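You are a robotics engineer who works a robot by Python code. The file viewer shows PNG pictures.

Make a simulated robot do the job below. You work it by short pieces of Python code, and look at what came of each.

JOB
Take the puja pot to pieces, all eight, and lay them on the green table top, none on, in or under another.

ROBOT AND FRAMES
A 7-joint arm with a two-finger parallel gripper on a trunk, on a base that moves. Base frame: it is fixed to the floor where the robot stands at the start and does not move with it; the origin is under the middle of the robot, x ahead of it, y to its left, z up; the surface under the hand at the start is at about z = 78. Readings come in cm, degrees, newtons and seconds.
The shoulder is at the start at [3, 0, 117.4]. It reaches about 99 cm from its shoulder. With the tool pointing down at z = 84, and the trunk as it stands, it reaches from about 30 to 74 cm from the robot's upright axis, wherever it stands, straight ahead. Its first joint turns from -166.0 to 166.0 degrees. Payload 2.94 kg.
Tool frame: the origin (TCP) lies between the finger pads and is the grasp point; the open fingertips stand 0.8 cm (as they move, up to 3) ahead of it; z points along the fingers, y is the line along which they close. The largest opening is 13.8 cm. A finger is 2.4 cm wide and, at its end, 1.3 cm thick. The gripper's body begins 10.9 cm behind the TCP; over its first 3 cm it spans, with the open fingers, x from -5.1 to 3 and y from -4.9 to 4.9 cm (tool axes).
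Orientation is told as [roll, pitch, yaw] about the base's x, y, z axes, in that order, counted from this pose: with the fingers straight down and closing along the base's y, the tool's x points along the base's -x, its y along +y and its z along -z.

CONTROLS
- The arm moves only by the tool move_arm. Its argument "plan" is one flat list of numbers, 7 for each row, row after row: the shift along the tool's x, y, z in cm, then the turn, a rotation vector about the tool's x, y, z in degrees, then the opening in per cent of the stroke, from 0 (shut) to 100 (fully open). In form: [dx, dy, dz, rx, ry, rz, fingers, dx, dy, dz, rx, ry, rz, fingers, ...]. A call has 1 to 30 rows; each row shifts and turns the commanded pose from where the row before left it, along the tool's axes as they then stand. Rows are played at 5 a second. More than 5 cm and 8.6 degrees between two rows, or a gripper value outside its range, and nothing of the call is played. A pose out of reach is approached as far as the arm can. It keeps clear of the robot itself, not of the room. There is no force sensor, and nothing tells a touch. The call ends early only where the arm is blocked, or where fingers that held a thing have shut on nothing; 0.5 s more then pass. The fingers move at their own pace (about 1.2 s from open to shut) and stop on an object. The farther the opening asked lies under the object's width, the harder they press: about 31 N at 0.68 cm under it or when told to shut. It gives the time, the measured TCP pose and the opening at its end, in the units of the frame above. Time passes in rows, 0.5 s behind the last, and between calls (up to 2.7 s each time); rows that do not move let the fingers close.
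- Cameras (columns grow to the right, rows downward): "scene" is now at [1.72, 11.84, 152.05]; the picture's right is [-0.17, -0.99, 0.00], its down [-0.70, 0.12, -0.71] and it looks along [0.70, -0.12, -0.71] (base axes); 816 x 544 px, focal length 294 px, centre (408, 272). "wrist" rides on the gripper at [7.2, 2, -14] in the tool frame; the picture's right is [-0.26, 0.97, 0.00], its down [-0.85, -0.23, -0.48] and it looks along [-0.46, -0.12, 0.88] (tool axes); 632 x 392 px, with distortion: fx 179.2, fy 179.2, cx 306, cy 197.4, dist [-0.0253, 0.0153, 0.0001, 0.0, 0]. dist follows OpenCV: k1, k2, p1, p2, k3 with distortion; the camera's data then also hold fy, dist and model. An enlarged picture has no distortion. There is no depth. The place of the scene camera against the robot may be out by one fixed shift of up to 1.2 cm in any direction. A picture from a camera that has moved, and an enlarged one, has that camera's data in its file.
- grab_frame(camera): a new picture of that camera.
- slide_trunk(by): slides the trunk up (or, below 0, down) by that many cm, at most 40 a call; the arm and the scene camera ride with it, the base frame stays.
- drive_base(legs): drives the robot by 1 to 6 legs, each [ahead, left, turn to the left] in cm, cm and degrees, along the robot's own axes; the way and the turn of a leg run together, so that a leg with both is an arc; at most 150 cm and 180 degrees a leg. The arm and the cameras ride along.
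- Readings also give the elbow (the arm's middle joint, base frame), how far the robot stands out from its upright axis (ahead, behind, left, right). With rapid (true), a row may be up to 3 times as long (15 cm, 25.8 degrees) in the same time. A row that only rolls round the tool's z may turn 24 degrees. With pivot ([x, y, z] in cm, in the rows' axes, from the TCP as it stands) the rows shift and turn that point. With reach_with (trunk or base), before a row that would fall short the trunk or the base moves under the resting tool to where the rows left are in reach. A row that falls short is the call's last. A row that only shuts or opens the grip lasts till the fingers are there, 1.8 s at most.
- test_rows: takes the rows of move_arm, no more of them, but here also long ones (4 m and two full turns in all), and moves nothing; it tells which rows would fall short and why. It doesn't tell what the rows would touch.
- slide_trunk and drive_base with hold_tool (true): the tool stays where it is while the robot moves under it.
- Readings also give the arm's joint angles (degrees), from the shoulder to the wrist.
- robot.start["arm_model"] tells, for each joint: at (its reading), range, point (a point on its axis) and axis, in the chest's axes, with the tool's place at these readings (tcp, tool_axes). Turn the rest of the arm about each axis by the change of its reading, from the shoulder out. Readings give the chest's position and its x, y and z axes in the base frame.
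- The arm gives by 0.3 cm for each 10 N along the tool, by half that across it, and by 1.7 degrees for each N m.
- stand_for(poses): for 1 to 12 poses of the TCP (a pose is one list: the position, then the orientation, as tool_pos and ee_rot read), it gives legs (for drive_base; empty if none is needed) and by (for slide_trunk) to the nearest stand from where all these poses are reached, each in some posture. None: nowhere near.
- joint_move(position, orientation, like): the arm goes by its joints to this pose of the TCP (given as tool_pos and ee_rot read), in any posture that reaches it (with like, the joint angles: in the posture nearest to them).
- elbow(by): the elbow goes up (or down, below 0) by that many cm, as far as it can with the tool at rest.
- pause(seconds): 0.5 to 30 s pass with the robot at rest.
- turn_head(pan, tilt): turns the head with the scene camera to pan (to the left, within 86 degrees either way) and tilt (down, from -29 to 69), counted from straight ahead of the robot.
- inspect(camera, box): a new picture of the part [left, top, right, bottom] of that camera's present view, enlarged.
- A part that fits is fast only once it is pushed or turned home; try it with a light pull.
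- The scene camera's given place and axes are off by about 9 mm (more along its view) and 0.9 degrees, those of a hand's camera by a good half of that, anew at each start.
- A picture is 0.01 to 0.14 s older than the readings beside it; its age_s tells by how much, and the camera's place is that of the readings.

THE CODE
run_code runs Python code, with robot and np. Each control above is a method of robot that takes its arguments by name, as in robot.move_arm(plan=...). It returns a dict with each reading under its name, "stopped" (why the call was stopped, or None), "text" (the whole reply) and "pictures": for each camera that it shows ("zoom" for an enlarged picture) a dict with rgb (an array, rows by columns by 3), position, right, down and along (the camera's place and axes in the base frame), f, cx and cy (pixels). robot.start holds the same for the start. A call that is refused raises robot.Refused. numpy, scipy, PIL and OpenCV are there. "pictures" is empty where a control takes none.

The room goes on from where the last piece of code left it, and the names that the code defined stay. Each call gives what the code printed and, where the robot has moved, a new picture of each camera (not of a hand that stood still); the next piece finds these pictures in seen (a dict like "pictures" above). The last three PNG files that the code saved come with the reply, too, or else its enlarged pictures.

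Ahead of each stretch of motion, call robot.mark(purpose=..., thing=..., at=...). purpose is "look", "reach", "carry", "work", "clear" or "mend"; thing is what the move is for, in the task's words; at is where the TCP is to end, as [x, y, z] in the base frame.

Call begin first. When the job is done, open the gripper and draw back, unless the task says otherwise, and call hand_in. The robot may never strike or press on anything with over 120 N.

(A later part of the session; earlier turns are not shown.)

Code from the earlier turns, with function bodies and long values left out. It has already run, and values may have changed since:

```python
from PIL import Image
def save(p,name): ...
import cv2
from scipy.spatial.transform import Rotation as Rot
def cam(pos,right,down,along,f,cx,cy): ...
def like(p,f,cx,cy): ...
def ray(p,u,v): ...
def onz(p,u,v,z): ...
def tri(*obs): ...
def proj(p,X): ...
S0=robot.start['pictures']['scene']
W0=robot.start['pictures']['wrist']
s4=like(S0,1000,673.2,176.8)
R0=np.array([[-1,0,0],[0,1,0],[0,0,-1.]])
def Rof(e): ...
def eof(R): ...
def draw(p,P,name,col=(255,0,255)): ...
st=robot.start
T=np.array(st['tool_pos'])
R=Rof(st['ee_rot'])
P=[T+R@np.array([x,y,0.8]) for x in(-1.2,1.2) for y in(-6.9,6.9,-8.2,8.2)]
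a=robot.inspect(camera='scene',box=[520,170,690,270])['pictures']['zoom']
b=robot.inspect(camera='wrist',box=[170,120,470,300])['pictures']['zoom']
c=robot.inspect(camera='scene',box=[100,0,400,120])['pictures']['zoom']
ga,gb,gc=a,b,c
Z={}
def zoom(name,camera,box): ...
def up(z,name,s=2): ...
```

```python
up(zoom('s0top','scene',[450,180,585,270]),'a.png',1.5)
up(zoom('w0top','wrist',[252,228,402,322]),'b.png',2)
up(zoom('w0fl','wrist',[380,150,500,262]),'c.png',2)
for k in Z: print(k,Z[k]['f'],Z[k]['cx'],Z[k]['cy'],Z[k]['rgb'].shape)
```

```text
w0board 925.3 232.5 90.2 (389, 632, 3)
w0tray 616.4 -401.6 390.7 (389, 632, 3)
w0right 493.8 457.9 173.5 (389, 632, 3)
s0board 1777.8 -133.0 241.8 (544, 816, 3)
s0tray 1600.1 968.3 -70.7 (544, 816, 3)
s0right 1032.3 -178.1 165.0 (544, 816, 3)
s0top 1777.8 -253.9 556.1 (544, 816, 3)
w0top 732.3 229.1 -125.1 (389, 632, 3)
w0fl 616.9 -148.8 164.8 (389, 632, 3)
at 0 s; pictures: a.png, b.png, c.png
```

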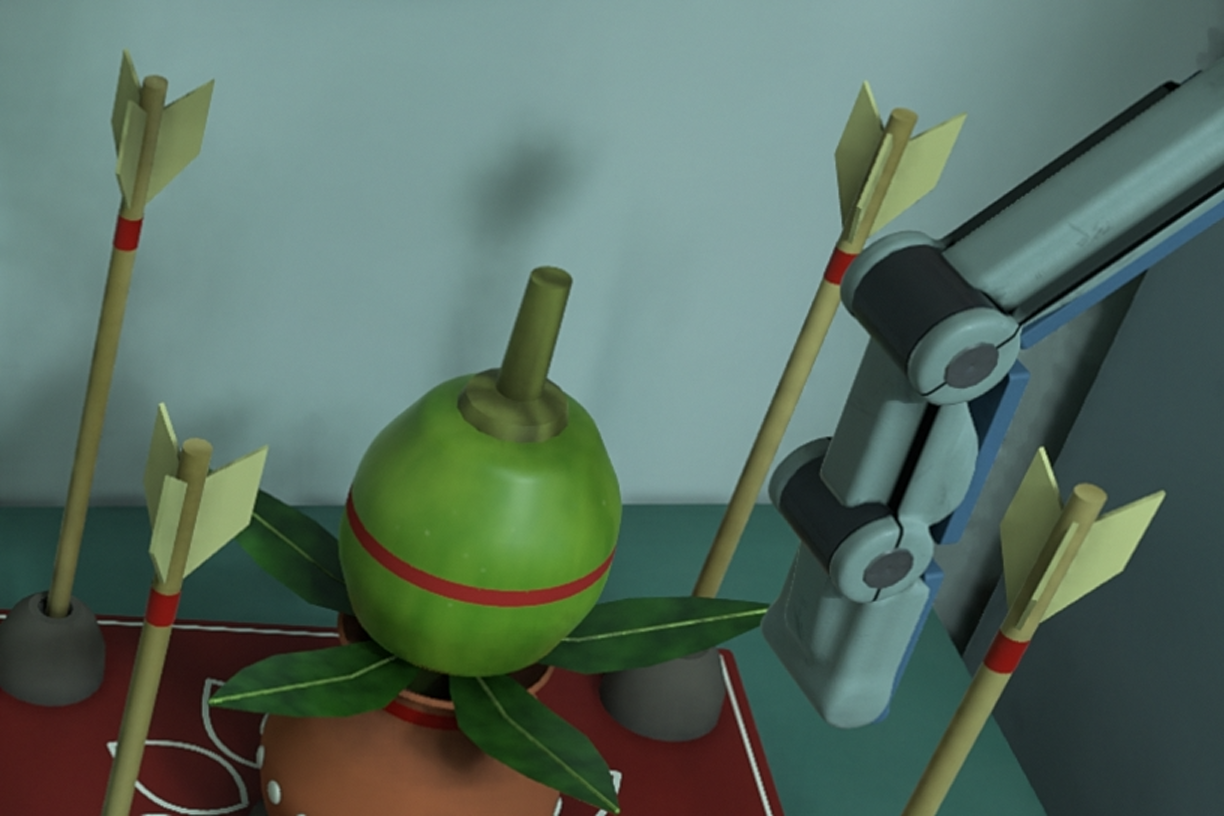

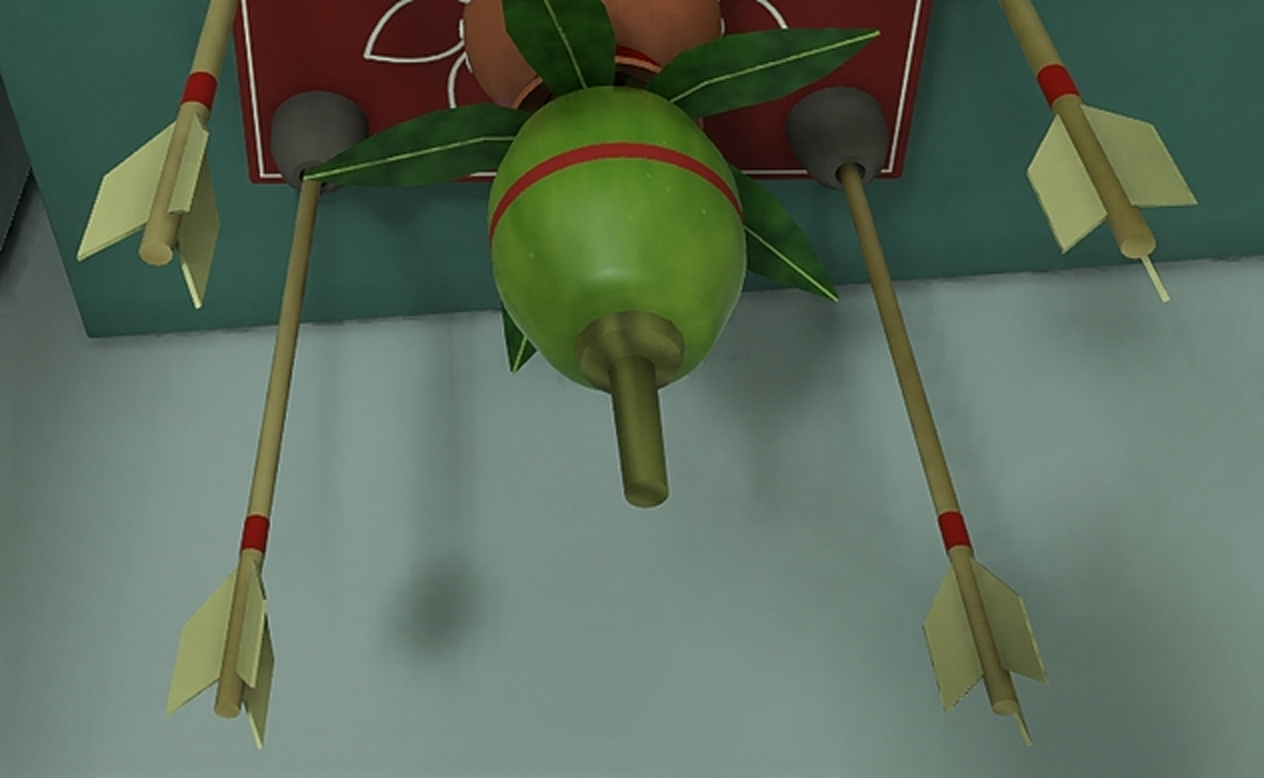

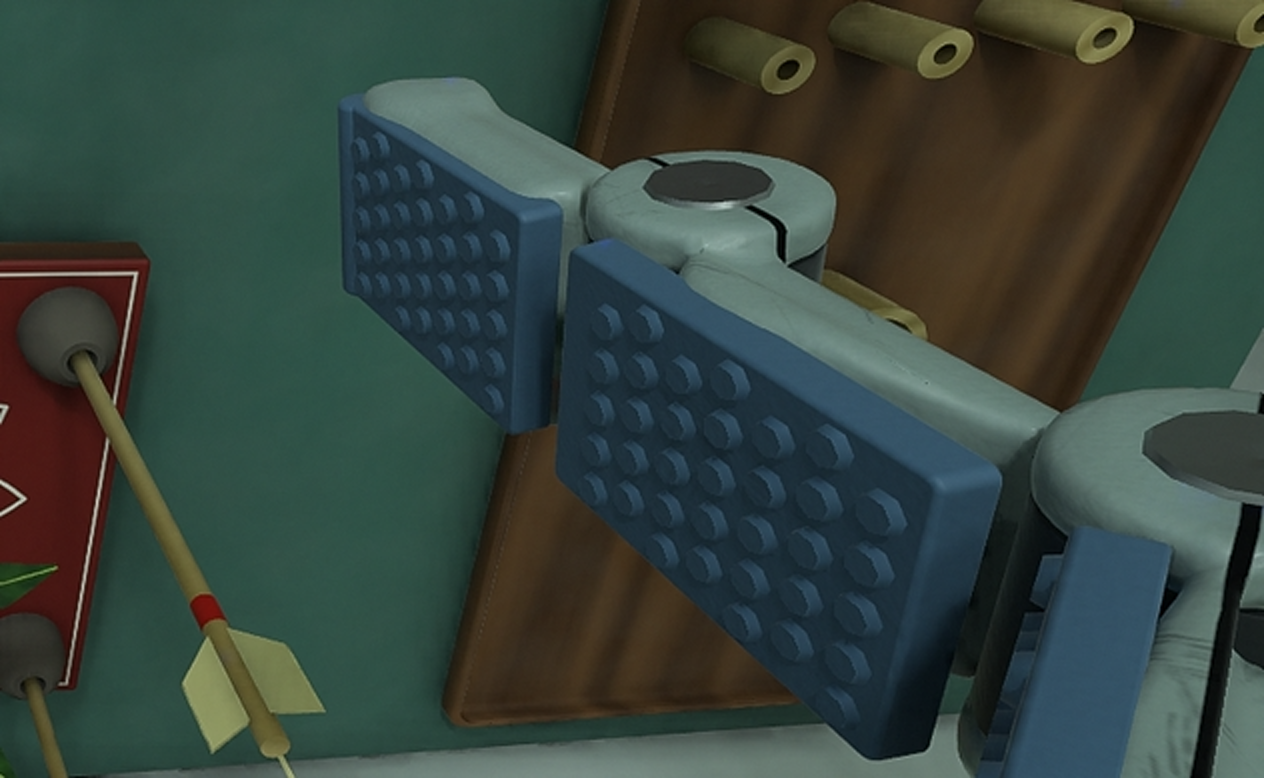

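```python
from scipy.optimize import least_squares
OBS=[]  # (camtype, pic, u, v, name, sigma_px)
def add(zn,s,d,sig=1.5):
    for k,(u,v) in d.items(): OBS.append((zn[0],Z[zn],u/s,v/s,k,sig))
add('w0board',2,dict(bNR=(153,107),bNL=(1116,97),bFL=(1009,713),bFR=(217,718),p0=(631,149),pR1=(455,193),pR2=(334,303),pR3=(298,441),pR4=(349,568),pL1=(806,189),pL2=(921,297),pL3=(948,434),q0=(626,303),qR1=(545,323),qR2=(485,373),qR3=(464,439),qL1=(709,321),qL2=(765,371),qL3=(781,436),leafA=(997,538),leafB=(538,418),leafC=(270,721),holeNR=(242,238),holeNL=(1034,231),holeFL=(961,714)))
add('s0board',1.5,dict(bNR=(1061,695),bNL=(160,636),bFL=(153,144),p0=(600,626),pR1=(759,602),pR2=(857,522),pR3=(869,410),pR4=(800,301),pL1=(431,582),pL2=(306,487),pL3=(257,374),q0=(581,501),qR1=(651,490),qR2=(701,455),qR3=(711,402),qL1=(501,480),qL2=(440,437),qL3=(413,383),leafA=(391,231),leafB=(799,341),leafC=(950,139),holeNR=(984,560),holeNL=(259,516),holeFL=(239,136)))
add('w0tray',2,dict(h1=(282,521),h2=(439,505),h3=(598,489),h4=(759,473),tNL=(1131,109)))
add('s0tray',1.5,dict(h1=(1060,286),h2=(882,287),h3=(704,288),h4=(525,289),tNL=(51,677)))
add('w0right',2,dict(tNR=(437,38),tFR=(667,742),fRp=(503,391),fRm=(568,512)))
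add('s0right',1.5,dict(tNR=(835,738),fRp=(886,130),fRm=(835,83)))
add('w0fl',2,dict(fLp=(339,103),fLm=(344,290)))
add('s0top',1.5,dict(topFL=(155,81),topFR=(904,115),topNL=(197,446),topNR=(1090,493),bandFL=(128,233),bandFR=(842,266),bandNL=(162,607),bandNR=(1007,652),stem=(551,276),vNL1=(268,446),vNL2=(162,403),vNR1=(1165,491),vNR2=(1043,447),vFL1=(214,80),vFL2=(125,50),vFR1=(966,114),vFR2=(866,81)))
add('w0top',2,dict(topFL=(1005,708),topFR=(227,711),topNL=(1137,244),topNR=(156,252),bandFL=(955,532),bandFR=(255,535),bandNL=(1057,86),bandNR=(199,93),stem=(646,494),vNL1=(1063,252),vNL2=(1166,300),vNR1=(78,260),vNR2=(198,307),vFL1=(946,713),vFL2=(1030,744),vFR1=(167,715),vFR2=(260,747)))
CAL=np.zeros(12)
def corr(p,t,cal=None):
    cal=CAL if cal is None else cal
    c=cal[:6] if t=='s' else cal[6:]
    A=np.array([p['right'],p['down'],p['along']]).T
    U,_,Vt=np.linalg.svd(A);A=U@Vt
    B=A@Rot.from_rotvec(np.radians(c[3:])).as_matrix()
    q=dict(p);q['position']=np.array(p['position'])+A@c[:3];q['right'],q['down'],q['along']=B.T
    return q
T0=np.array(robot.start['tool_pos']);Rs=Rof(robot.start['ee_rot'])
GROUPS=[(lambda n:n[0] in 'pq' and n[1] in '0LR' or n in('bNR','bNL','bFL','bFR'),0.03),(lambda n:n in('h1','h2','h3','h4'),0.03),(lambda n:n in('tNL','tNR','tFR','tFL'),0.08),(lambda n:n.startswith('top'),0.08),(lambda n:n.startswith('hole'),0.08),(lambda n:n.startswith('band'),0.08)]
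def bundle(verbose=True,tz=0.5):
    global CAL,PT,COV
    names=sorted({o[4] for o in OBS if o[4] not in('fRp','fRm','fLp','fLm')})
    X0=[]
    for n in names:
        ob=[(corr(o[1],o[0]),o[2],o[3]) for o in OBS if o[4]==n]
        X0.append(tri(*ob)[0] if len(ob)>1 else onz(*ob[0],78 if n[0]=='t' else 82))
    idx={n:i for i,n in enumerate(names)}
    gs=[([idx[n] for n in names if g(n)],s) for g,s in GROUPS]
    def res(x):
        cal=x[:12];fz,fw,fy=x[12:15];X=x[15:].reshape(-1,3);r=[];cc={}
        for t,p,u,v,n,sg in OBS:
            if id(p) not in cc: cc[id(p)]=corr(p,t,cal)
            if n in idx: P=X[idx[n]]
            else: P=T0+Rs@np.array([fw*(1 if n[2]=='p' else -1),fy*(1 if n[1]=='L' else -1),fz]); sg=3
            r+=list((proj(cc[id(p)],P)-[u,v])/sg)
        r+=list(cal/np.array([.9,.9,1.1,.6,.6,.6,.35,.35,.5,.35,.35,.35]))
        r+=[(fz-0.8)/0.4,(fw-1.2)/0.15,(fy-6.9)/0.1]
        for ii,s in gs: r+=list((X[ii,2]-X[ii,2].mean())/s)
        r.append((X[idx['tNR'],2]-78)/tz)
        return np.array(r)
    s=least_squares(res,np.r_[CAL,0.8,1.2,6.9,np.ravel(X0)],loss='soft_l1',f_scale=2)
    CAL=s.x[:12];PT=dict(zip(names,s.x[15:].reshape(-1,3)))
    sd=np.sqrt(np.diag(np.linalg.pinv(s.jac.T@s.jac)))
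    print('cost',s.cost,'cal',CAL,'\nsd',sd[:12],'finger',s.x[12:15])
    r=s.fun[:2*len(OBS)].reshape(-1,2)
    print('worst',[(OBS[i][0],OBS[i][4],r[i]) for i in np.argsort(-np.abs(r).max(1))[:5]])
    if verbose:
        for i,n in enumerate(names): print(n,PT[n],sd[15+3*i:18+3*i])
bundle()
```

```text
cost 9.771311113515543 cal [-1.04  0.12  1.47 -0.07 -0.11 -0.1  -0.49 -0.2   0.77 -0.05 -0.14 -0.15] 
sd [0.4  0.31 0.64 0.23 0.26 0.19 0.08 0.18 0.37 0.24 0.2  0.21] finger [0.04 1.2  7.  ]
worst [('w', 'leafC', array([0.41, 0.98])), ('s', 'leafC', array([0.29, 0.88])), ('w', 'holeNL', array([-0.2 , -0.63])), ('s', 'holeNL', array([-0.13, -0.57])), ('s', 'topNL', array([-0.02,  0.54]))]
bFL [ 79.93 -14.35  82.16] [0.64 0.25 0.48]
bFR [ 72.69 -42.44  82.16] [0.57 0.32 0.48]
bNL [55.72 -8.14 82.16] [0.36 0.22 0.48]
bNR [ 48.52 -36.25  82.16] [0.3  0.21 0.48]
bandFL [ 76.   -16.74 101.87] [0.57 0.2  0.4 ]
bandFR [ 70.21 -39.33 101.86] [0.51 0.29 0.4 ]
bandNL [ 57.32 -12.   101.85] [0.34 0.17 0.39]
bandNR [ 51.54 -34.55 101.86] [0.29 0.2  0.4 ]
h1 [52.64 17.97 83.34] [0.37 0.47 0.45]
h2 [53.59 23.97 83.34] [0.39 0.54 0.45]
h3 [54.54 29.96 83.34] [0.41 0.61 0.45]
h4 [55.51 35.97 83.34] [0.43 0.68 0.45]
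holeFL [ 76.21 -16.38  85.37] [0.6  0.23 0.47]
holeNL [ 57.64 -11.68  85.36] [0.38 0.2  0.47]
holeNR [ 51.88 -34.19  85.37] [0.33 0.21 0.48]
leafA [ 60.3  -15.5   94.99] [0.4  0.16 0.43]
leafB [ 53.64 -25.96  94.96] [0.34 0.15 0.44]
leafC [ 63.4  -36.25  93.1 ] [0.51 0.29 0.52]
p0 [ 53.69 -22.61  82.16] [0.34 0.15 0.48]
pL1 [ 56.44 -17.71  82.17] [0.37 0.17 0.48]
pL2 [ 61.28 -14.85  82.17] [0.42 0.19 0.48]
pL3 [ 66.88 -14.75  82.16] [0.48 0.21 0.48]
pR1 [ 53.78 -28.22  82.17] [0.34 0.17 0.48]
pR2 [ 56.61 -33.02  82.16] [0.37 0.2  0.48]
pR3 [ 61.53 -35.78  82.16] [0.43 0.23 0.48]
pR4 [ 67.21 -35.73  82.17] [0.49 0.25 0.48]
q0 [ 59.07 -24.01  82.17] [0.39 0.17 0.48]
qL1 [ 60.44 -21.61  82.17] [0.41 0.17 0.48]
qL2 [ 62.79 -20.21  82.17] [0.44 0.18 0.48]
qL3 [ 65.51 -20.16  82.16] [0.47 0.19 0.48]
qR1 [ 59.15 -26.64  82.16] [0.4  0.18 0.48]
qR2 [ 60.47 -29.02  82.16] [0.41 0.19 0.48]
qR3 [ 62.86 -30.39  82.16] [0.44 0.2  0.48]
stem [ 64.28 -25.34 106.84] [0.45 0.17 0.41]
tFR [ 85.05 -57.    78.07] [0.87 0.61 0.48]
tNL [46.49 51.33 78.08] [0.42 0.85 0.48]
tNR [ 30.65 -48.28  78.07] [0.27 0.39 0.46]
topFL [ 76.01 -16.87 107.45] [0.56 0.2  0.39]
topFR [ 70.16 -39.45 107.44] [0.5  0.29 0.39]
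topNL [ 57.28 -12.12 107.45] [0.33 0.16 0.38]
topNR [ 51.49 -34.67 107.44] [0.28 0.2  0.39]
vFL1 [ 75.45 -18.62 107.64] [0.57 0.19 0.41]
vFL2 [ 77.64 -16.34 107.7 ] [0.59 0.2  0.41]
vFR1 [ 69.61 -41.16 107.61] [0.63 0.39 0.47]
vFR2 [ 71.93 -39.01 107.65] [0.64 0.35 0.46]
vNL1 [ 56.76 -13.88 107.67] [0.34 0.14 0.38]
vNL2 [ 58.97 -11.63 107.75] [0.36 0.16 0.38]
vNR1 [ 51.04 -36.44 107.64] [0.35 0.28 0.44]
vNR2 [ 53.17 -34.17 107.76] [0.36 0.25 0.43]
at 0 s; pictures: none, as the robot has not moved
```

```python
def C(zn): return corr(Z[zn],zn[0])
AX=np.array([64.2,-25.3])
def rz(p,u,v,ax=AX):
    o,d=ray(p,u,v);t=((ax-o[:2])@d[:2])/(d[:2]@d[:2]);X=o+t*d
    return round(float(np.linalg.norm(X[:2]-ax)),2),round(float(X[2]),2)
def circ(r,z,ax=AX,n=90):
    a=np.linspace(0,2*np.pi,n);return np.c_[ax[0]+r*np.cos(a),ax[1]+r*np.sin(a),np.full(n,z)]
def lines(p,L,name,s=1.5,col=(255,0,255)):
    im=cv2.resize(p['rgb'],None,fx=s,fy=s,interpolation=cv2.INTER_CUBIC)
    for P in L:
        P=np.array(P,float)
        if ((P-p['position'])@p['along']).min()<0.5: continue
        cv2.polylines(im,[np.round(proj(p,P)*s*16).astype(np.int32)],False,col,1,cv2.LINE_AA,4)
    Image.fromarray(im).save(name)
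def fitcirc(obs,x0,free=False):
    def res(x):
        ax=x[2:4] if free else AX
        return [np.linalg.norm(onz(p,u,v,x[1])[:2]-ax)-x[0] for p,u,v in obs]
    s=least_squares(res,x0);return s.x,np.abs(s.fun).max()
st_,wt_=C('s0top'),C('w0top');sb,wb=C('s0board'),C('w0board')
print('band',fitcirc([(st_,u/1.5,v/1.5) for u,v in[(352,515),(400,568),(500,598),(570,588),(610,562)]]+[(wt_,u/2,v/2) for u,v in [(497,220),(540,175),(630,150),(700,172),(738,210)]],[4,98,64,-25],True))
print('dots',fitcirc([(sb,u/1.5,v/1.5) for u,v in[(455,321),(486,353),(530,379),(582,396),(635,399),(682,389)]]+[(wb,u/2,v/2) for u,v in [(508,446),(608,399),(667,398),(721,414),(765,444)]],[5,87,64,-25],True))
print('rim',fitcirc([(sb,u/1.5,v/1.5) for u,v in[(523,155),(590,225),(625,234),(715,220),(731,200)]]+[(wb,u/2,v/2) for u,v in [(545,620),(565,600),(675,573),(715,583)]],[4,92]))
print('ring',fitcirc([(sb,u/1.5,v/1.5) for u,v in[(424,385),(480,462),(590,493),(680,462)]]+[(wb,u/2,v/2) for u,v in [(480,400),(625,312),(750,375)]],[5,82]))
for uv in [(340,545),(621,500),(420,398),(590,415),(459,405),(568,410),(531,275),(572,280),(498,385),(544,395)]: print(uv,rz(st_,uv[0]/1.5,uv[1]/1.5))
tu=np.array([np.cos(np.radians(-9.05)),np.sin(np.radians(-9.05)),0]);tv=np.array([-tu[1],tu[0],0])
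def uvz(X): X=np.array(X);return np.array([X@tu,X@tv,X[...,2]]).T
def xyz(u,v,z): return u*tu+v*tv+np.array([0,0,z])
for n in ['tNL','tNR','tFR','bNL','bNR','bFL','bFR','topNL','topNR','topFL','topFR','stem']: print(n,uvz(PT[n]))
s4c=corr(s4,'s');S0c=corr(S0,'s');W0c=corr(W0,'w')
for k,uv in {'NL':(237,405),'NR':(568,403),'FL':(348,66),'FR':(591,65)}.items(): print('tray',k,uvz(onz(s4c,*uv,79.5)))
def onu(p,u,v,U):
    o,d=ray(p,u,v);return o+d*(U-o@tu)/(d@tu)
gcc=corr(gc,'s')
print('floor/wall',uvz(onz(C('s0tray'),50/1.5,470/1.5,0)))
for U in(93.5,95):
    print('bracket',uvz(onu(gcc,462,207,U)),uvz(onu(S0c,581,77,U)),'shelf back',uvz(onu(gcc,205,56,U)))
zs=onu(gcc,205,56,94)[2];print('shelf front',uvz(onz(gcc,54,86,zs)))
U=uvz(onz(gcc,54,86,zs))[0];print(uvz(onu(gcc,75,125,U)))
wr=C('w0right');print('cab back bottom',uvz(onu(wr,580/2,770/2,92)),uvz(onu(S0c,700,110,92)),uvz(onu(C('s0right'),520/1.5,140/1.5,92)))
```

```text
band (array([  4.12,  98.03,  64.26, -25.31]), np.float64(0.07870458600389174))
dots (array([  5.12,  87.09,  64.2 , -25.3 ]), np.float64(0.03163512011877945))
rim (array([ 3.42, 92.89]), np.float64(0.06020976497465513))
ring (array([ 4.88, 82.12]), np.float64(0.0826800567576722))
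(340, 545) (4.04, 95.74)
(621, 500) (3.84, 99.91)
(420, 398) (2.75, 101.86)
(590, 415) (2.21, 102.57)
(459, 405) (1.57, 101.87)
(568, 410) (1.56, 102.55)
(531, 275) (0.56, 106.8)
(572, 280) (0.59, 106.92)
(498, 385) (0.61, 102.86)
(544, 395) (0.76, 102.87)
tNL [37.84 58.   78.08]
tNR [ 37.86 -42.85  78.07]
tFR [ 92.96 -42.91  78.07]
bNL [56.3   0.73 82.16]
bNR [ 53.61 -28.17  82.16]
bFL [81.19 -1.59 82.16]
bFR [ 78.46 -30.48  82.16]
topNL [ 58.47  -2.95 107.45]
topNR [ 56.3  -26.14 107.44]
topFL [ 77.71  -4.7  107.45]
topFR [ 75.49 -27.93 107.44]
stem [ 67.46 -14.92 106.84]
tray NL [45.62 48.46 79.5 ]
tray NR [45.59 21.31 79.5 ]
tray FL [89.68 49.1  79.5 ]
tray FR [89.64 21.62 79.5 ]
floor/wall [ 93.37 112.68   0.  ]
bracket [ 93.5   49.15 132.07] [ 93.5  -34.31 131.72] shelf back [ 93.5   67.94 143.38]
bracket [ 95.    49.74 131.76] [ 95.   -35.08 131.4 ] shelf back [ 95.    68.83 143.26]
shelf front [ 74.16  68.05 143.34]
[ 74.16  68.06 141.13]
cab back bottom [ 92.   -48.88  80.97] [ 92.   -70.96 123.95] [ 92.   -49.53  70.56]
at 0 s; pictures: none, as the robot has not moved
```

```python
from scipy.spatial.transform import Slerp
AM=robot.start['arm_model'];ST=dict(robot.start)
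def fk(q,chest=None):
    chest=np.array(ST['chest position']) if chest is None else chest
    R=np.eye(3);t=np.zeros(3);pts=[];axs=[]
    for i in range(7):
        a=np.array(AM['axis'][i]);a=a/np.linalg.norm(a);p=np.array(AM['point'][i])
        pts.append(R@p+t+chest);axs.append(R@a)
        Ri=Rot.from_rotvec(a*np.radians(q[i]-AM['at'][i])).as_matrix()
        t=t+R@(p-Ri@p);R=R@Ri
    return R@np.array(AM['tcp'])+t+chest,R@np.array(AM['tool_axes']).T,np.array(pts),np.array(axs)
def ik(q,P,R):
    q=np.array(q,float)
    for it in range(60):
        p,r,pts,axs=fk(q);e=np.r_[(P-p)/30,Rot.from_matrix(R@r.T).as_rotvec()]
        if np.linalg.norm(e)<1e-3:break
        J=np.vstack([np.cross(axs,p-pts).T/30,axs.T])
        dq=np.degrees(J.T@np.linalg.solve(J@J.T+1e-3*np.eye(6),e));dq*=min(1,5/np.abs(dq).max())
        q=np.clip(q+dq,*np.array(AM['range']).T)
    return q,np.linalg.norm(e)
def ori(psi,th): # fingers point towards azimuth psi, th from straight down
    return Rof([0,-th,psi])
CP=np.array(ST['tool_pos']);CR=Rof(ST['ee_rot']);CG=100.
def path(wps,start=None,vs=4.0,vr=7.5,ease=True):
    # wps: (pos,R,grip%,blend cm,speed factor); corners are rounded
    p0,r0,g0=start or (CP,CR,CG)
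    W=[(np.array(p0,float),r0,g0,0,1)]+[(np.array(w[0],float),w[1],w[2],w[3] if len(w)>3 else 0,w[4] if len(w)>4 else 1) for w in wps]
    n=len(W)-1;L=[max(np.linalg.norm(W[i+1][0]-W[i][0]),1e-6) for i in range(n)]
    rv=[Rot.from_matrix(W[i+1][1]@W[i][1].T).as_rotvec() for i in range(n)]
    fa=[min(.5,W[i][3]/L[i]) if i>0 else 0 for i in range(n)];fb=[min(.5,W[i+1][3]/L[i]) if i<n-1 else 0 for i in range(n)]
    D=[]
    for i in range(n):
        for s in np.linspace(fa[i],1-fb[i],40):
            D.append((W[i][0]+s*(W[i+1][0]-W[i][0]),Rot.from_rotvec(s*rv[i]).as_matrix()@W[i][1],W[i][2]+s*(W[i+1][2]-W[i][2]),W[i+1][4]))
        if i<n-1 and fb[i]>0:
            for t in np.linspace(0,1,30):
                a=fb[i]*(1-t)**2;b=fa[i+1]*t*t;c=W[i+1]
                D.append((c[0]+a*(W[i][0]-c[0])+b*(W[i+2][0]-c[0]),Rot.from_rotvec(-a*rv[i]+b*rv[i+1]).as_matrix()@c[1],c[2]+a*(W[i][2]-c[2])+b*(W[i+2][2]-c[2]),c[4]*(1-t)+t*W[i+2][4]))
    cost=[0]
    for a,b in zip(D,D[1:]):
        cost.append(cost[-1]+1e-9+max(np.linalg.norm(b[0]-a[0])/vs,np.degrees(Rot.from_matrix(b[1]@a[1].T).magnitude())/vr)/b[3])
    cost=np.array(cost);tot=cost[-1]
    N=max(1,int(np.ceil(tot+(1 if ease and tot>1 else 0))));w=np.ones(N)
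    if ease and N>2: w[0]=w[-1]=.5
    ts=np.clip(np.cumsum(w)/w.sum()*tot,0,tot)
    sl=Slerp(cost,Rot.from_matrix([d[1] for d in D]));PP=np.array([d[0] for d in D]);G=[d[2] for d in D]
    return [(np.array([np.interp(t,cost,PP[:,k]) for k in range(3)]),sl(t).as_matrix(),float(np.clip(np.interp(t,cost,G),0,100))) for t in ts]
def rows(ps,start=None):
    p,r=start or (CP,CR);out=[]
    for P,R,g in ps:
        out+=list(r.T@(P-p))+list(np.degrees(Rot.from_matrix(r.T@R).as_rotvec()))+[g];p,r=P,R
    return [float(x) for x in out]
def sim(ps,q=None,every=3):
    q=ST['joint angles'] if q is None else q
    for i,(P,R,g) in enumerate(ps):
        q,e=ik(q,P,R);pts=fk(q)[2]
        if i%every==0 or i==len(ps)-1: print(i,np.round(q),'tcp',np.round(uvz(P)),'elb',np.round(uvz(pts[3])),'wr',np.round(uvz(pts[5])),'ERR' if e>5e-3 else '')
    return q
Rg=ori(-45,60);A=np.array([57.35,-11.95,98]);Pg=A-1.8*Rg[:,2]
ps=path([(Pg-7*Rg[:,2],Rg,30,3),(Pg,Rg,30)]);q=sim(ps)
print(robot.test_rows(plan=rows(ps)))
Rl=ori(-99,-30);Pl=xyz(41.8,32,82)
ps2=path([(Pg+[0,0,6],Rg,0,2),(Pl+[0,0,8],Rl,0,4),(Pl,Rl,0)],start=ps[-1]);q=sim(ps2,q)
cur=ps2[-1]
for n,psi,pl in(('FL',-45,(49.7,-22,82)),('NR',-45,(45.5,-22,82)),('FR',-10,(41.3,-22,82))):
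    print(n);Rg=ori(psi,60);A=np.r_[PT['band'+n][:2],98];Pg=A-1.8*Rg[:,2];Pl=xyz(*pl)
    p1=path([(cur[0]+[0,0,8],cur[1],30,4),(Pg-7*Rg[:,2],Rg,30,3),(Pg,Rg,30)],start=cur);q=sim(p1,q,4)
    p2=path([(Pg+[0,0,6],Rg,0,2),(Pl+[0,0,8],Rl,0,4),(Pl,Rl,0)],start=p1[-1]);q=sim(p2,q,4);cur=p2[-1]
```

```text
0 [  8.  -1. -26. 109.   0.  68. -32.] tcp [ 38. -15. 118.] elb [  5.  -1. 153.] wr [ 37. -15. 146.] 
3 [  4.  -7. -18. 126.  -7.  40.  -3.] tcp [ 42. -10. 114.] elb [  2.  -1. 154.] wr [ 33.  -7. 139.] 
6 [  8.  -2.   3. 138. -64.  20.  77.] tcp [ 47.  -5. 109.] elb [  5.   1. 154.] wr [ 32.   2. 130.] 
9 [  -3.   19.   11.  138. -107.   47.  148.] tcp [ 51.   0. 104.] elb [ 17.   4. 150.] wr [ 32.  12. 120.] 
12 [  -2.   35.    8.  128. -116.   55.  160.] tcp [57. -2. 99.] elb [ 26.   5. 145.] wr [ 38.  12. 113.] 
{'stopped': None, 'text': "would fall short: row 4, 5, 6, 7, 8, 9, 10, 11 (row 4: the arm would meet the robot's body; short by 2.6 cm and 7.0 degrees; another posture of the arm reaches the last pose; with reach_with the robot looks for a place from which the rows are in reach)", 'would fall short': "row 4, 5, 6, 7, 8, 9, 10, 11 (row 4: the arm would meet the robot's body; short by 2.6 cm and 7.0 degrees; another posture of the arm reaches the last pose; with reach_with the robot looks for a place from which the rows are in reach)", 'pictures': {}}
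0 [  -2.   32.    8.  128. -114.   53.  157.] tcp [ 57.  -2. 101.] elb [ 25.   5. 146.] wr [ 38.  12. 114.] 
3 [ -2.  24.  13. 124. -87.  44. 142.] tcp [ 55.   4. 103.] elb [ 20.   5. 149.] wr [ 39.  16. 121.] 
6 [  2.  26.  21. 118. -61.  39. 133.] tcp [52. 11. 99.] elb [ 21.   4. 149.] wr [ 41.  18. 123.] 
9 [  8.  30.  30. 115. -41.  34. 128.] tcp [48. 18. 96.] elb [ 23.   2. 147.] wr [ 42.  19. 123.] 
12 [ 16.  37.  38. 115. -27.  26. 127.] tcp [45. 25. 93.] elb [ 27.  -0. 145.] wr [ 43.  19. 119.] 
15 [ 20.  52.  43. 116. -21.  12. 127.] tcp [42. 32. 88.] elb [ 33.  -3. 138.] wr [ 42.  18. 111.] 
17 [ 16.  59.  38. 114. -23.   7. 126.] tcp [42. 32. 82.] elb [ 35.  -1. 134.] wr [ 42.  18. 106.] 
FL
0 [ 18.  56.  40. 115. -23.   8. 126.] tcp [42. 32. 84.] elb [ 34.  -2. 135.] wr [ 42.  18. 108.] 
4 [ 15.  41.  37. 109. -28.  29. 125.] tcp [48. 25. 93.] elb [ 29.  -0. 143.] wr [ 46.  19. 119.] 
8 [  4.  37.  24. 102. -47.  40. 123.] tcp [57. 16. 96.] elb [ 27.   4. 144.] wr [ 49.  20. 122.] 
12 [ -4.  39.  10. 100. -74.  42. 126.] tcp [ 65.   7. 100.] elb [ 27.   7. 143.] wr [ 51.  18. 120.] 
16 [  -4.   49.   -2.   92. -102.   40.  135.] tcp [ 75.  -3. 100.] elb [ 32.   7. 139.] wr [ 56.  11. 113.] 
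17 [  -3.   51.   -2.   89. -102.   38.  134.] tcp [76. -4. 99.] elb [ 33.   7. 137.] wr [ 57.  10. 112.] 
0 [  -3.   49.   -2.   89. -100.   38.  132.] tcp [ 76.  -4. 101.] elb [ 32.   6. 138.] wr [ 57.  10. 114.] 
4 [ 12.  39.   8.  94. -68.  32. 107.] tcp [ 70.  -8. 101.] elb [ 28.  -0. 143.] wr [ 56.   3. 122.] 
8 [ 39.  41.  27.  94. -37.  36.  82.] tcp [ 63. -13.  97.] elb [ 26. -11. 143.] wr [ 55. -10. 123.] 
12 [ 60.  51.  37.  88. -18.  51.  66.] tcp [ 55. -18.  93.] elb [ 23. -21. 138.] wr [ 53. -25. 119.] 
16 [ 68.  68.  36.  77. -12.  61.  60.] tcp [ 50. -22.  84.] elb [ 22. -28. 128.] wr [ 50. -36. 107.] 
17 [ 68.  70.  36.  76. -12.  60.  59.] tcp [ 50. -22.  82.] elb [ 23. -28. 127.] wr [ 50. -36. 106.] 
NR
0 [ 68.  68.  36.  77. -12.  61.  60.] tcp [ 50. -22.  84.] elb [ 22. -28. 128.] wr [ 50. -36. 108.] 
4 [ 68.  46.  38.  98. -20.  45.  61.] tcp [ 50. -22.  93.] elb [ 19. -22. 140.] wr [ 47. -27. 119.] 
8 [ 53.  28.  23. 118. -41.  19.  75.] tcp [ 50. -22.  97.] elb [ 18. -12. 148.] wr [ 41. -17. 122.] 
12 [-31.  44. -68. 135. -41. -26.  87.] tcp [ 50. -22. 100.] elb [ 25.  15. 142.] wr [ 35. -10. 119.] 
16 [-30.  69. -69. 131. -18. -45.  77.] tcp [ 55. -25.  99.] elb [ 31.  19. 129.] wr [ 36. -11. 112.] 
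0 [-30.  66. -71. 132. -21. -43.  77.] tcp [ 55. -25. 101.] elb [ 31.  19. 131.] wr [ 36. -11. 114.] 
4 [-16.  34. -54. 125. -61. -14. 100.] tcp [ 53. -24. 101.] elb [ 24.   7. 146.] wr [ 39. -13. 122.] 
8 [  -6.   40.  -54.  113. -119.  -36.  169.] tcp [ 50. -24.  97.] elb [ 27.   4. 144.] wr [ 43. -20. 123.] 
12 [ -4.  76. -80.  99. -96. -91. 172.] tcp [ 48. -23.  93.] elb [ 38.   5. 126.] wr [ 45. -29. 120.] ERR
16 [   8.   89.  -74.   86.  -89. -104.  172.] tcp [ 46. -22.  84.] elb [ 39.  -2. 117.] wr [ 46. -36. 107.] ERR
17 [   9.   90.  -71.   85.  -89. -101.  172.] tcp [ 46. -22.  82.] elb [ 39.  -3. 117.] wr [ 46. -36. 106.] ERR
FR
0 [   9.   88.  -73.   86.  -90. -103.  172.] tcp [ 46. -22.  84.] elb [ 39.  -3. 117.] wr [ 46. -36. 108.] ERR
4 [  -0.   83.  -84.   93.  -88. -100.  171.] tcp [ 50. -23.  92.] elb [ 39.   3. 122.] wr [ 47. -31. 118.] 
8 [ -8.  82. -88. 100. -77. -89. 150.] tcp [ 55. -24.  95.] elb [ 38.   8. 122.] wr [ 46. -27. 121.] 
12 [-11.  83. -89. 105. -60. -82. 124.] tcp [ 61. -26.  98.] elb [ 38.  10. 121.] wr [ 45. -25. 120.] 
16 [ -9.  88. -87. 104. -37. -83.  97.] tcp [ 66. -27. 101.] elb [ 38.   8. 119.] wr [ 44. -26. 117.] 
19 [ -4.  92. -85.  89. -28. -74.  93.] tcp [ 74. -28.  99.] elb [ 39.   6. 116.] wr [ 50. -27. 112.] 
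0 [ -5.  90. -86.  90. -30. -75.  94.] tcp [ 74. -28. 101.] elb [ 39.   6. 117.] wr [ 50. -27. 114.] 
4 [-10.  83. -89.  98. -52. -78. 117.] tcp [ 67. -27. 102.] elb [ 38.   9. 122.] wr [ 48. -25. 121.] 
8 [ -9.  81. -89.  99. -72. -84. 141.] tcp [ 59. -25.  98.] elb [ 38.   9. 123.] wr [ 47. -25. 122.] 
12 [ -4.  80. -86.  98. -85. -94. 160.] tcp [ 51. -24.  95.] elb [ 38.   5. 123.] wr [ 45. -29. 121.] 
16 [   4.   85.  -82.   96.  -92. -108.  172.] tcp [ 43. -22.  91.] elb [ 39.   1. 120.] wr [ 42. -34. 115.] ERR
19 [   8.   91.  -73.   93.  -89. -103.  172.] tcp [ 41. -22.  82.] elb [ 39.  -2. 116.] wr [ 41. -36. 106.] ERR
at 0 s; pictures: scene, wrist
```

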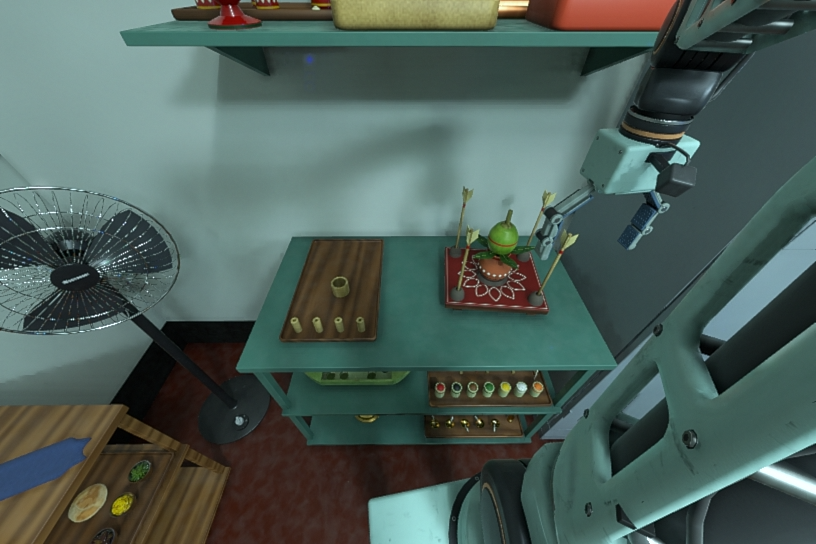

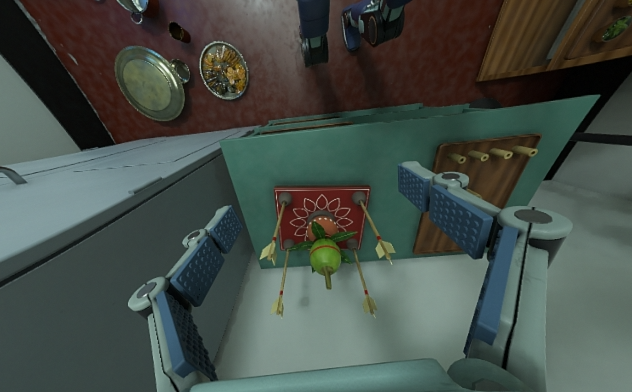

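```python
wf=C('w0fl')
for n,a,b in [('mid joint',(972,366),(1240,452)),('distal joint',(888,568),(709,184)),('pad root',(941,572),(520,205))]:
    X,e=tri((st_,a[0]/1.5,a[1]/1.5),(wf,b[0]/2,b[1]/2));print(n,Rs.T@(X-T0),e)
def ori2(psi,th): return ori(psi,th)@np.diag([-1.,-1,1])
def test(ps):
    # thin to at most 30 rows
    k=int(np.ceil(len(ps)/30));sub=ps[::-1][::k][::-1]
    try: print('test(x%d):'%k,robot.test_rows(plan=rows(sub))['text'])
    except robot.Refused as e: print('refused',e)
cur=(CP,CR,CG);q=None;allp=[]
for n,psi,th,pl in(('NL',-75,70,(45.5,-21,81.5)),('NR',-85,65,(49.7,-21,81.5)),('FL',-65,80,(41.7,31,81.5)),('FR',-75,65,(41.3,-21,81.5))):
    print(n);Rg=ori2(psi,th);A=np.r_[PT['band'+n][:2],99];Pg=A-1.8*Rg[:,2];Pl=xyz(*pl);Rl=ori2(-99,th-90)
    p1=path(([(cur[0]+[0,0,8],cur[1],30,4)] if n!='NL' else [])+[(Pg-7*Rg[:,2],Rg,30,3),(Pg,Rg,30)],start=cur);q=sim(p1,q,4)
    p2=path([(Pg+[0,0,6],Rg,0,2),(Pl+[0,0,8],Rl,0,4),(Pl,Rl,0)],start=p1[-1]);q=sim(p2,q,4);cur=p2[-1];allp+=p1+p2
    test(allp)
```

```text
mid joint [ 1.34  8.42 -7.62] [0.01, 0.01]
distal joint [ 1.35  8.38 -3.63] [0.01, 0.01]
pad root [ 1.22  7.17 -3.19] [0.06, 0.06]
NL
0 [  7.   1. -26. 107.  -2.  72. -35.] tcp [ 38. -16. 119.] elb [  7.  -1. 153.] wr [ 38. -15. 146.] 
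4 [ -4.   9. -17. 107. -19.  69. -30.] tcp [ 42. -11. 115.] elb [ 12.   2. 152.] wr [ 45.  -1. 140.] 
8 [-14.  21. -11. 106. -36.  70. -27.] tcp [ 46.  -6. 110.] elb [ 18.   6. 150.] wr [ 48.  12. 131.] 
12 [-23.  35.  -9. 103. -51.  72. -28.] tcp [ 51.  -1. 106.] elb [ 23.  13. 145.] wr [ 47.  22. 122.] 
16 [-30.  48.  -9. 101. -67.  72. -33.] tcp [ 55.   3. 102.] elb [ 26.  18. 139.] wr [ 45.  27. 111.] 
18 [-26.  51. -12. 102. -72.  66. -32.] tcp [ 58.  -1. 100.] elb [ 28.  17. 138.] wr [ 47.  22. 109.] 
0 [-26.  48. -12. 102. -72.  67. -34.] tcp [ 58.  -1. 102.] elb [ 27.  17. 139.] wr [ 47.  22. 111.] 
4 [-12.  32.  -8. 111. -61.  49. -45.] tcp [ 54.  -7. 101.] elb [ 24.   8. 146.] wr [ 47.  12. 120.] 
8 [ 21.  29.   4. 113. -31.  32. -81.] tcp [ 50. -13.  96.] elb [ 23.  -3. 147.] wr [ 47.  -6. 122.] 
12 [  57.   43.   23.  101.   -6.   44. -118.] tcp [ 47. -19.  91.] elb [ 22. -19. 142.] wr [ 46. -25. 117.] 
15 [  61.   58.   23.   94.   -5.   43. -124.] tcp [ 46. -21.  82.] elb [ 24. -24. 134.] wr [ 46. -30. 107.] 
test(x2): every row is in reach
NR
0 [  62.   55.   23.   95.   -4.   45. -124.] tcp [ 46. -21.  83.] elb [ 23. -24. 135.] wr [ 46. -30. 109.] 
4 [  43.   35.   14.  106.  -16.   37. -104.] tcp [ 48. -20.  93.] elb [ 23. -12. 145.] wr [ 47. -19. 120.] 
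8 [  7.  31. -11. 112. -49.  35. -64.] tcp [ 51. -19.  98.] elb [ 25.   1. 146.] wr [ 48.  -5. 121.] 
12 [-14.  42. -24. 111. -73.  49. -37.] tcp [ 54. -19. 102.] elb [ 28.  10. 142.] wr [ 49.   4. 114.] 
14 [-11.  48. -26. 108. -79.  45. -33.] tcp [ 56. -24. 100.] elb [ 31.   9. 139.] wr [ 50.  -1. 111.] 
0 [-11.  46. -27. 108. -78.  46. -35.] tcp [ 56. -24. 102.] elb [ 30.   9. 140.] wr [ 50.  -1. 113.] 
4 [  5.  33. -15. 107. -53.  38. -65.] tcp [ 54. -24. 101.] elb [ 25.   1. 146.] wr [ 50.  -6. 122.] 
8 [  34.   35.    6.  100.  -21.   39. -100.] tcp [ 52. -22.  96.] elb [ 24.  -9. 145.] wr [ 50. -17. 123.] 
12 [  56.   50.   21.   88.   -1.   53. -122.] tcp [ 50. -21.  90.] elb [ 24. -20. 138.] wr [ 50. -29. 116.] 
15 [  58.   64.   22.   81.    1.   52. -127.] tcp [ 50. -21.  82.] elb [ 26. -24. 131.] wr [ 50. -32. 106.] 
test(x3): every row is in reach
FL
0 [  58.   61.   22.   82.    1.   54. -127.] tcp [ 50. -21.  83.] elb [ 25. -24. 132.] wr [ 50. -32. 108.] 
4 [  43.   43.   17.   96.   -7.   41. -112.] tcp [ 54. -16.  92.] elb [ 26. -14. 142.] wr [ 52. -19. 119.] 
8 [  5.  39.  -7. 100. -31.  31. -79.] tcp [ 60. -10.  95.] elb [ 28.   2. 143.] wr [ 54.  -1. 119.] 
12 [-25.  52. -27.  92. -51.  39. -53.] tcp [66. -4. 97.] elb [ 29.  16. 137.] wr [ 55.  14. 114.] 
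16 [-34.  72. -36.  73. -60.  54. -48.] tcp [ 73.   1. 100.] elb [ 30.  23. 126.] wr [ 58.  24. 105.] 
18 [-28.  76. -37.  67. -62.  52. -49.] tcp [77. -3. 99.] elb [ 33.  20. 124.] wr [ 62.  19. 104.] 
0 [-28.  73. -37.  68. -62.  51. -50.] tcp [ 77.  -3. 101.] elb [ 32.  20. 125.] wr [ 62.  19. 106.] 
4 [-32.  56. -26.  79. -47.  55. -57.] tcp [ 68.   5. 101.] elb [ 28.  20. 135.] wr [ 57.  25. 116.] 
8 [-30.  44. -13.  89. -28.  52. -55.] tcp [57. 16. 96.] elb [ 25.  17. 141.] wr [ 51.  28. 120.] 
12 [-22.  38.   2. 103.  -7.  37. -56.] tcp [46. 26. 92.] elb [ 24.  13. 144.] wr [ 45.  27. 119.] 
16 [-16.  49.  11. 108.   2.  19. -60.] tcp [42. 31. 82.] elb [ 29.  14. 139.] wr [ 42.  26. 108.] 
test(x4): every row is in reach
FR
0 [-16.  46.  11. 108.   2.  21. -60.] tcp [42. 31. 83.] elb [ 28.  13. 140.] wr [ 42.  26. 110.] 
4 [-18.  37.   1. 105.  -8.  38. -60.] tcp [47. 22. 92.] elb [ 25.  12. 144.] wr [ 46.  23. 119.] 
8 [-19.  39. -10.  98. -23.  46. -63.] tcp [55.  9. 95.] elb [ 26.  12. 143.] wr [ 51.  19. 120.] 
12 [-18.  46. -21.  91. -38.  46. -65.] tcp [63. -5. 99.] elb [ 28.  12. 140.] wr [ 56.  12. 119.] 
16 [-15.  58. -33.  81. -53.  40. -64.] tcp [ 71. -18. 102.] elb [ 33.  12. 134.] wr [ 61.   4. 115.] 
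19 [ -6.  67. -35.  69. -55.  36. -65.] tcp [ 75. -26. 100.] elb [ 37.   7. 129.] wr [ 65.  -4. 111.] 
0 [ -6.  65. -35.  70. -54.  37. -67.] tcp [ 75. -26. 102.] elb [ 36.   7. 130.] wr [ 65.  -4. 113.] 
4 [  4.  46. -20.  84. -41.  36. -83.] tcp [ 67. -25. 102.] elb [ 31.   2. 140.] wr [ 59.  -8. 122.] 
8 [  29.   37.    0.   95.  -18.   37. -106.] tcp [ 56. -23.  97.] elb [ 26.  -8. 144.] wr [ 53. -17. 123.] 
12 [  55.   41.   16.  100.    2.   46. -128.] tcp [ 46. -22.  92.] elb [ 22. -17. 143.] wr [ 45. -28. 118.] 
16 [  63.   56.   17.   98.    6.   45. -137.] tcp [ 41. -21.  82.] elb [ 23. -24. 135.] wr [ 41. -32. 106.] 
test(x5): every row is in reach
at 0 s; pictures: scene, wrist
```

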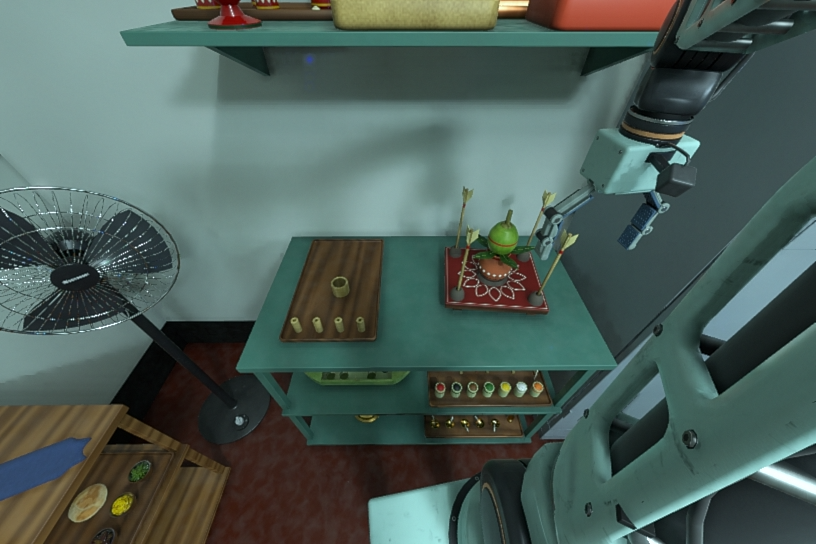

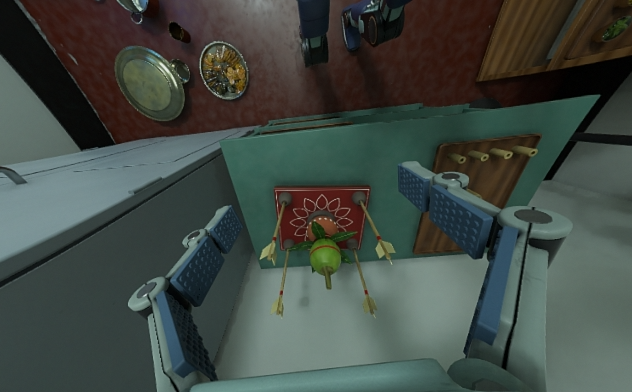

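```python
def sd_cyl(P,c,r,z0,z1):
    a=np.linalg.norm(P[:,:2]-np.array(c)[:2],axis=1)-r;b=np.abs(P[:,2]-(z0+z1)/2)-(z1-z0)/2
    return np.hypot(np.maximum(a,0),np.maximum(b,0))+np.minimum(np.maximum(a,b),0)
def sd_box(Q,lo,hi):
    d=np.abs(Q-(np.array(lo)+hi)/2)-(np.array(hi)-lo)/2
    return np.linalg.norm(np.maximum(d,0),axis=1)+np.minimum(d.max(1),0)
def sd_cap(P,a,b,r):
    a=np.array(a);b=np.array(b);t=np.clip((P-a)@(b-a)/((b-a)@(b-a)),0,1);return np.linalg.norm(P-a-t[:,None]*(b-a),axis=1)-r
Rb=Rot.from_euler('z',-14.4,degrees=True).as_matrix()
TZ=78.05
OB={'table':lambda P:sd_box(uvz(P),[37.85,-42.9,70],[93,58,TZ]),
 'tray':lambda P:sd_box(uvz(P),[45.5,21.3,70],[89.7,49,TZ+1.6]),
 'holders':lambda P:np.min([sd_cyl(P,PT['h%d'%i],1.1,78,83.4) for i in(1,2,3,4)]+[sd_cyl(P,xyz(64,32,0),2.9,78,84)],0),
 'board':lambda P:sd_box((P-np.r_[AX,0])@Rb,[-13,-15,70],[13,15,TZ+4.1]),
 'lumps':lambda P:np.min([sd_cyl(P,PT['band'+n]+[.3,.3,0],2.1,80,TZ+7.3) for n in('NL','NR','FL','FR')],0),
 'pot':lambda P:sd_cyl(P,AX,5.3,82,93),'leaves':lambda P:sd_cyl(P,AX,10.8,93,95.5),
 'coconut':lambda P:np.minimum(sd_cap(P,np.r_[AX,97.5],np.r_[AX,98.6],4.15),sd_cyl(P,AX,.8,100,107)),
 'wall':lambda P:93.3-uvz(P)[:,0],'cab':lambda P:uvz(P)[:,1]+47,'shelf':lambda P:sd_box(uvz(P),[74,-55,141],[95,68,165])}
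for n in('NL','NR','FL','FR'): OB[n]=lambda P,n=n:np.minimum(sd_cyl(P,PT['band'+n],.45,82,107.5),sd_cyl(P,PT['top'+n],1.9,102.8,107.8))
TIP0=0.5
def tipz(g):
    y=g*.069+1.5; return TIP0+np.sqrt(7.9**2-(y-2.8)**2)-np.sqrt(7.9**2-5.6**2)
def boxpts(lo,hi,st=1.0):
    g=np.array(np.meshgrid(*[np.linspace(a,b,max(2,int(abs(b-a)/st)+1)) for a,b in zip(lo,hi)])).reshape(3,-1).T
    return g[(np.isclose(g,lo)|np.isclose(g,hi)).any(1)]
BODY=np.vstack([boxpts([-5.1,-4.9,-18],[3,4.9,-10.9]),boxpts([3,-1,-18.5],[10.2,5,-12.5])]+[circ(5.3,z,[0,0],24) for z in np.arange(-33,-18,1.5)])
def fingers(g):
    h=g*.069;t=tipz(g);F=np.vstack([boxpts([-1.2,h,t-3],[1.2,h+1.3,t],.6),boxpts([-1.4,h,t-8.7],[1.4,h+2.6,t-3],.8),boxpts([-1.4,2,-11],[1.4,(h+2.6+4.5)/2,t-8.7])])
    return np.vstack([F,F*[1,-1,1]])
def clear(ps,held=None,lim=4,skip=()):
    out={}
    for i,(P,R,g) in enumerate(ps):
        for nm,pts in(('body',BODY),('fing',fingers(g)),('held',held)):
            if pts is None: continue
            Wp=P+pts@R.T
            for k,f in OB.items():
                if k in skip: continue
                d=f(Wp).min()
                if d<out.get((nm,k),(lim,))[0]: out[(nm,k)]=(round(float(d),1),i)
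    print('rows',len(ps),'clear:',out)
def go(ps):
    global CP,CR,CG,ST
    for i in range(0,len(ps),30):
        part=ps[i:i+30];ST=robot.move_arm(plan=rows(part));CP,CR,CG=part[-1]
        e=np.array(ST['tool_pos'])-CP;er=np.degrees(Rot.from_matrix(Rof(ST['ee_rot'])@CR.T).as_rotvec())
        print('t',ST['time'],'pos',ST['tool_pos'],'err',e,er,'grip',ST['grip_width'],'q',ST['joint angles'],'elbow',ST['elbow'],'chest',ST['chest position'])
        if ST['stopped'] or np.linalg.norm(e)>1: print(ST['text']);raise RuntimeError(str(ST['stopped']))
    return ST
def mark(purpose,thing,at): robot.mark(purpose=purpose,thing=thing,at=[round(float(x),2) for x in at])
Rg=ori2(-72,70);A=np.r_[PT['bandNL'][:2],99];Pg=A-1.7*Rg[:,2]
ps=path([(Pg-7*Rg[:,2],Rg,30)]);clear(ps,lim=6);test(ps);print([tipz(g) for g in(0,30,60,100)])
```

```text
rows 18 clear: {('fing', 'NL'): (0.8, 13)}
test(x1): every row is in reach
[np.float64(2.7200512092092497), np.float64(2.7901324479940657), np.float64(2.299612749257699), np.float64(0.4999999999999982)]
at 0 s; pictures: scene, wrist
```

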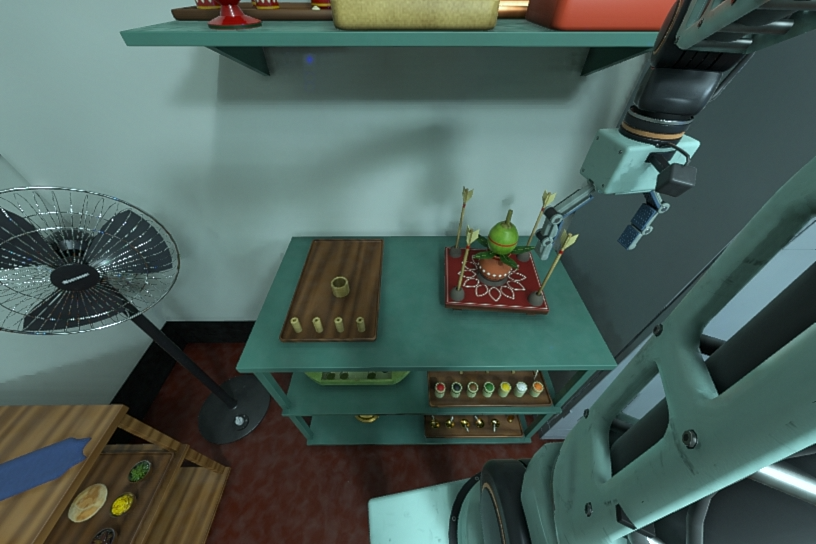

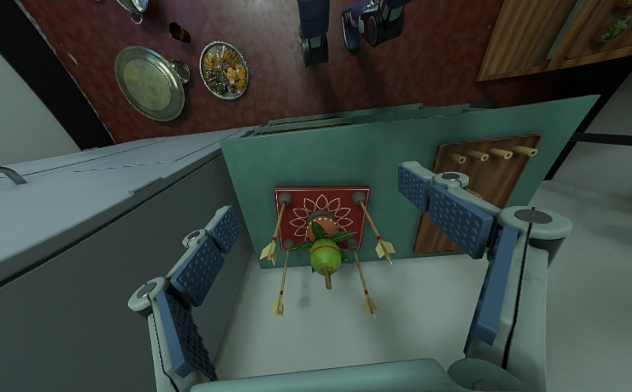

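```python
def mid(R1,R2,t): return Rot.from_rotvec(t*Rot.from_matrix(R2@R1.T).as_rotvec()).as_matrix()@R1
ps=path([(xyz(49,6,107),mid(CR,Rg,.72),40,10),(Pg-6*Rg[:,2],Rg,30)],vr=8.3);clear(ps,lim=6)
mark('reach','near left arrow of the puja pot',Pg)
r=go(ps)
up(zoom('w1a','wrist',[200,20,440,168]),'a.png')
up(zoom('w1b','wrist',[200,140,440,288]),'b.png')
def zat(name,camera,X,half,p=None):
    p=corr(robot.grab_frame(camera=camera)['pictures'][camera],camera[0]);u,v=proj(p,X)
    H,W=p['rgb'].shape[:2];hh=half*H/W;u=np.clip(u,half,W-half);v=np.clip(v,hh,H-hh)
    return zoom(name,camera,[u-half,v-hh,u+half,v+hh])
up(zat('s1f','scene',CP,68),'c.png',1.5)
```

```text
rows 16 clear: {('fing', 'NL'): (3.0, 15)}
t 3.9 pos [55.07, -5.04, 101.74] err [-0.02  0.08  0.11] [-0.18  0.23  0.15] grip 4.03 q [-30.0, 46.4, -8.0, 105.2, -71.6, 70.8, -31.3] elbow [27.75, 13.97, 139.94] chest [-0.01, 0.03, 117.45]
at 4 s; pictures: scene, wrist, a.png, b.png, c.png
```

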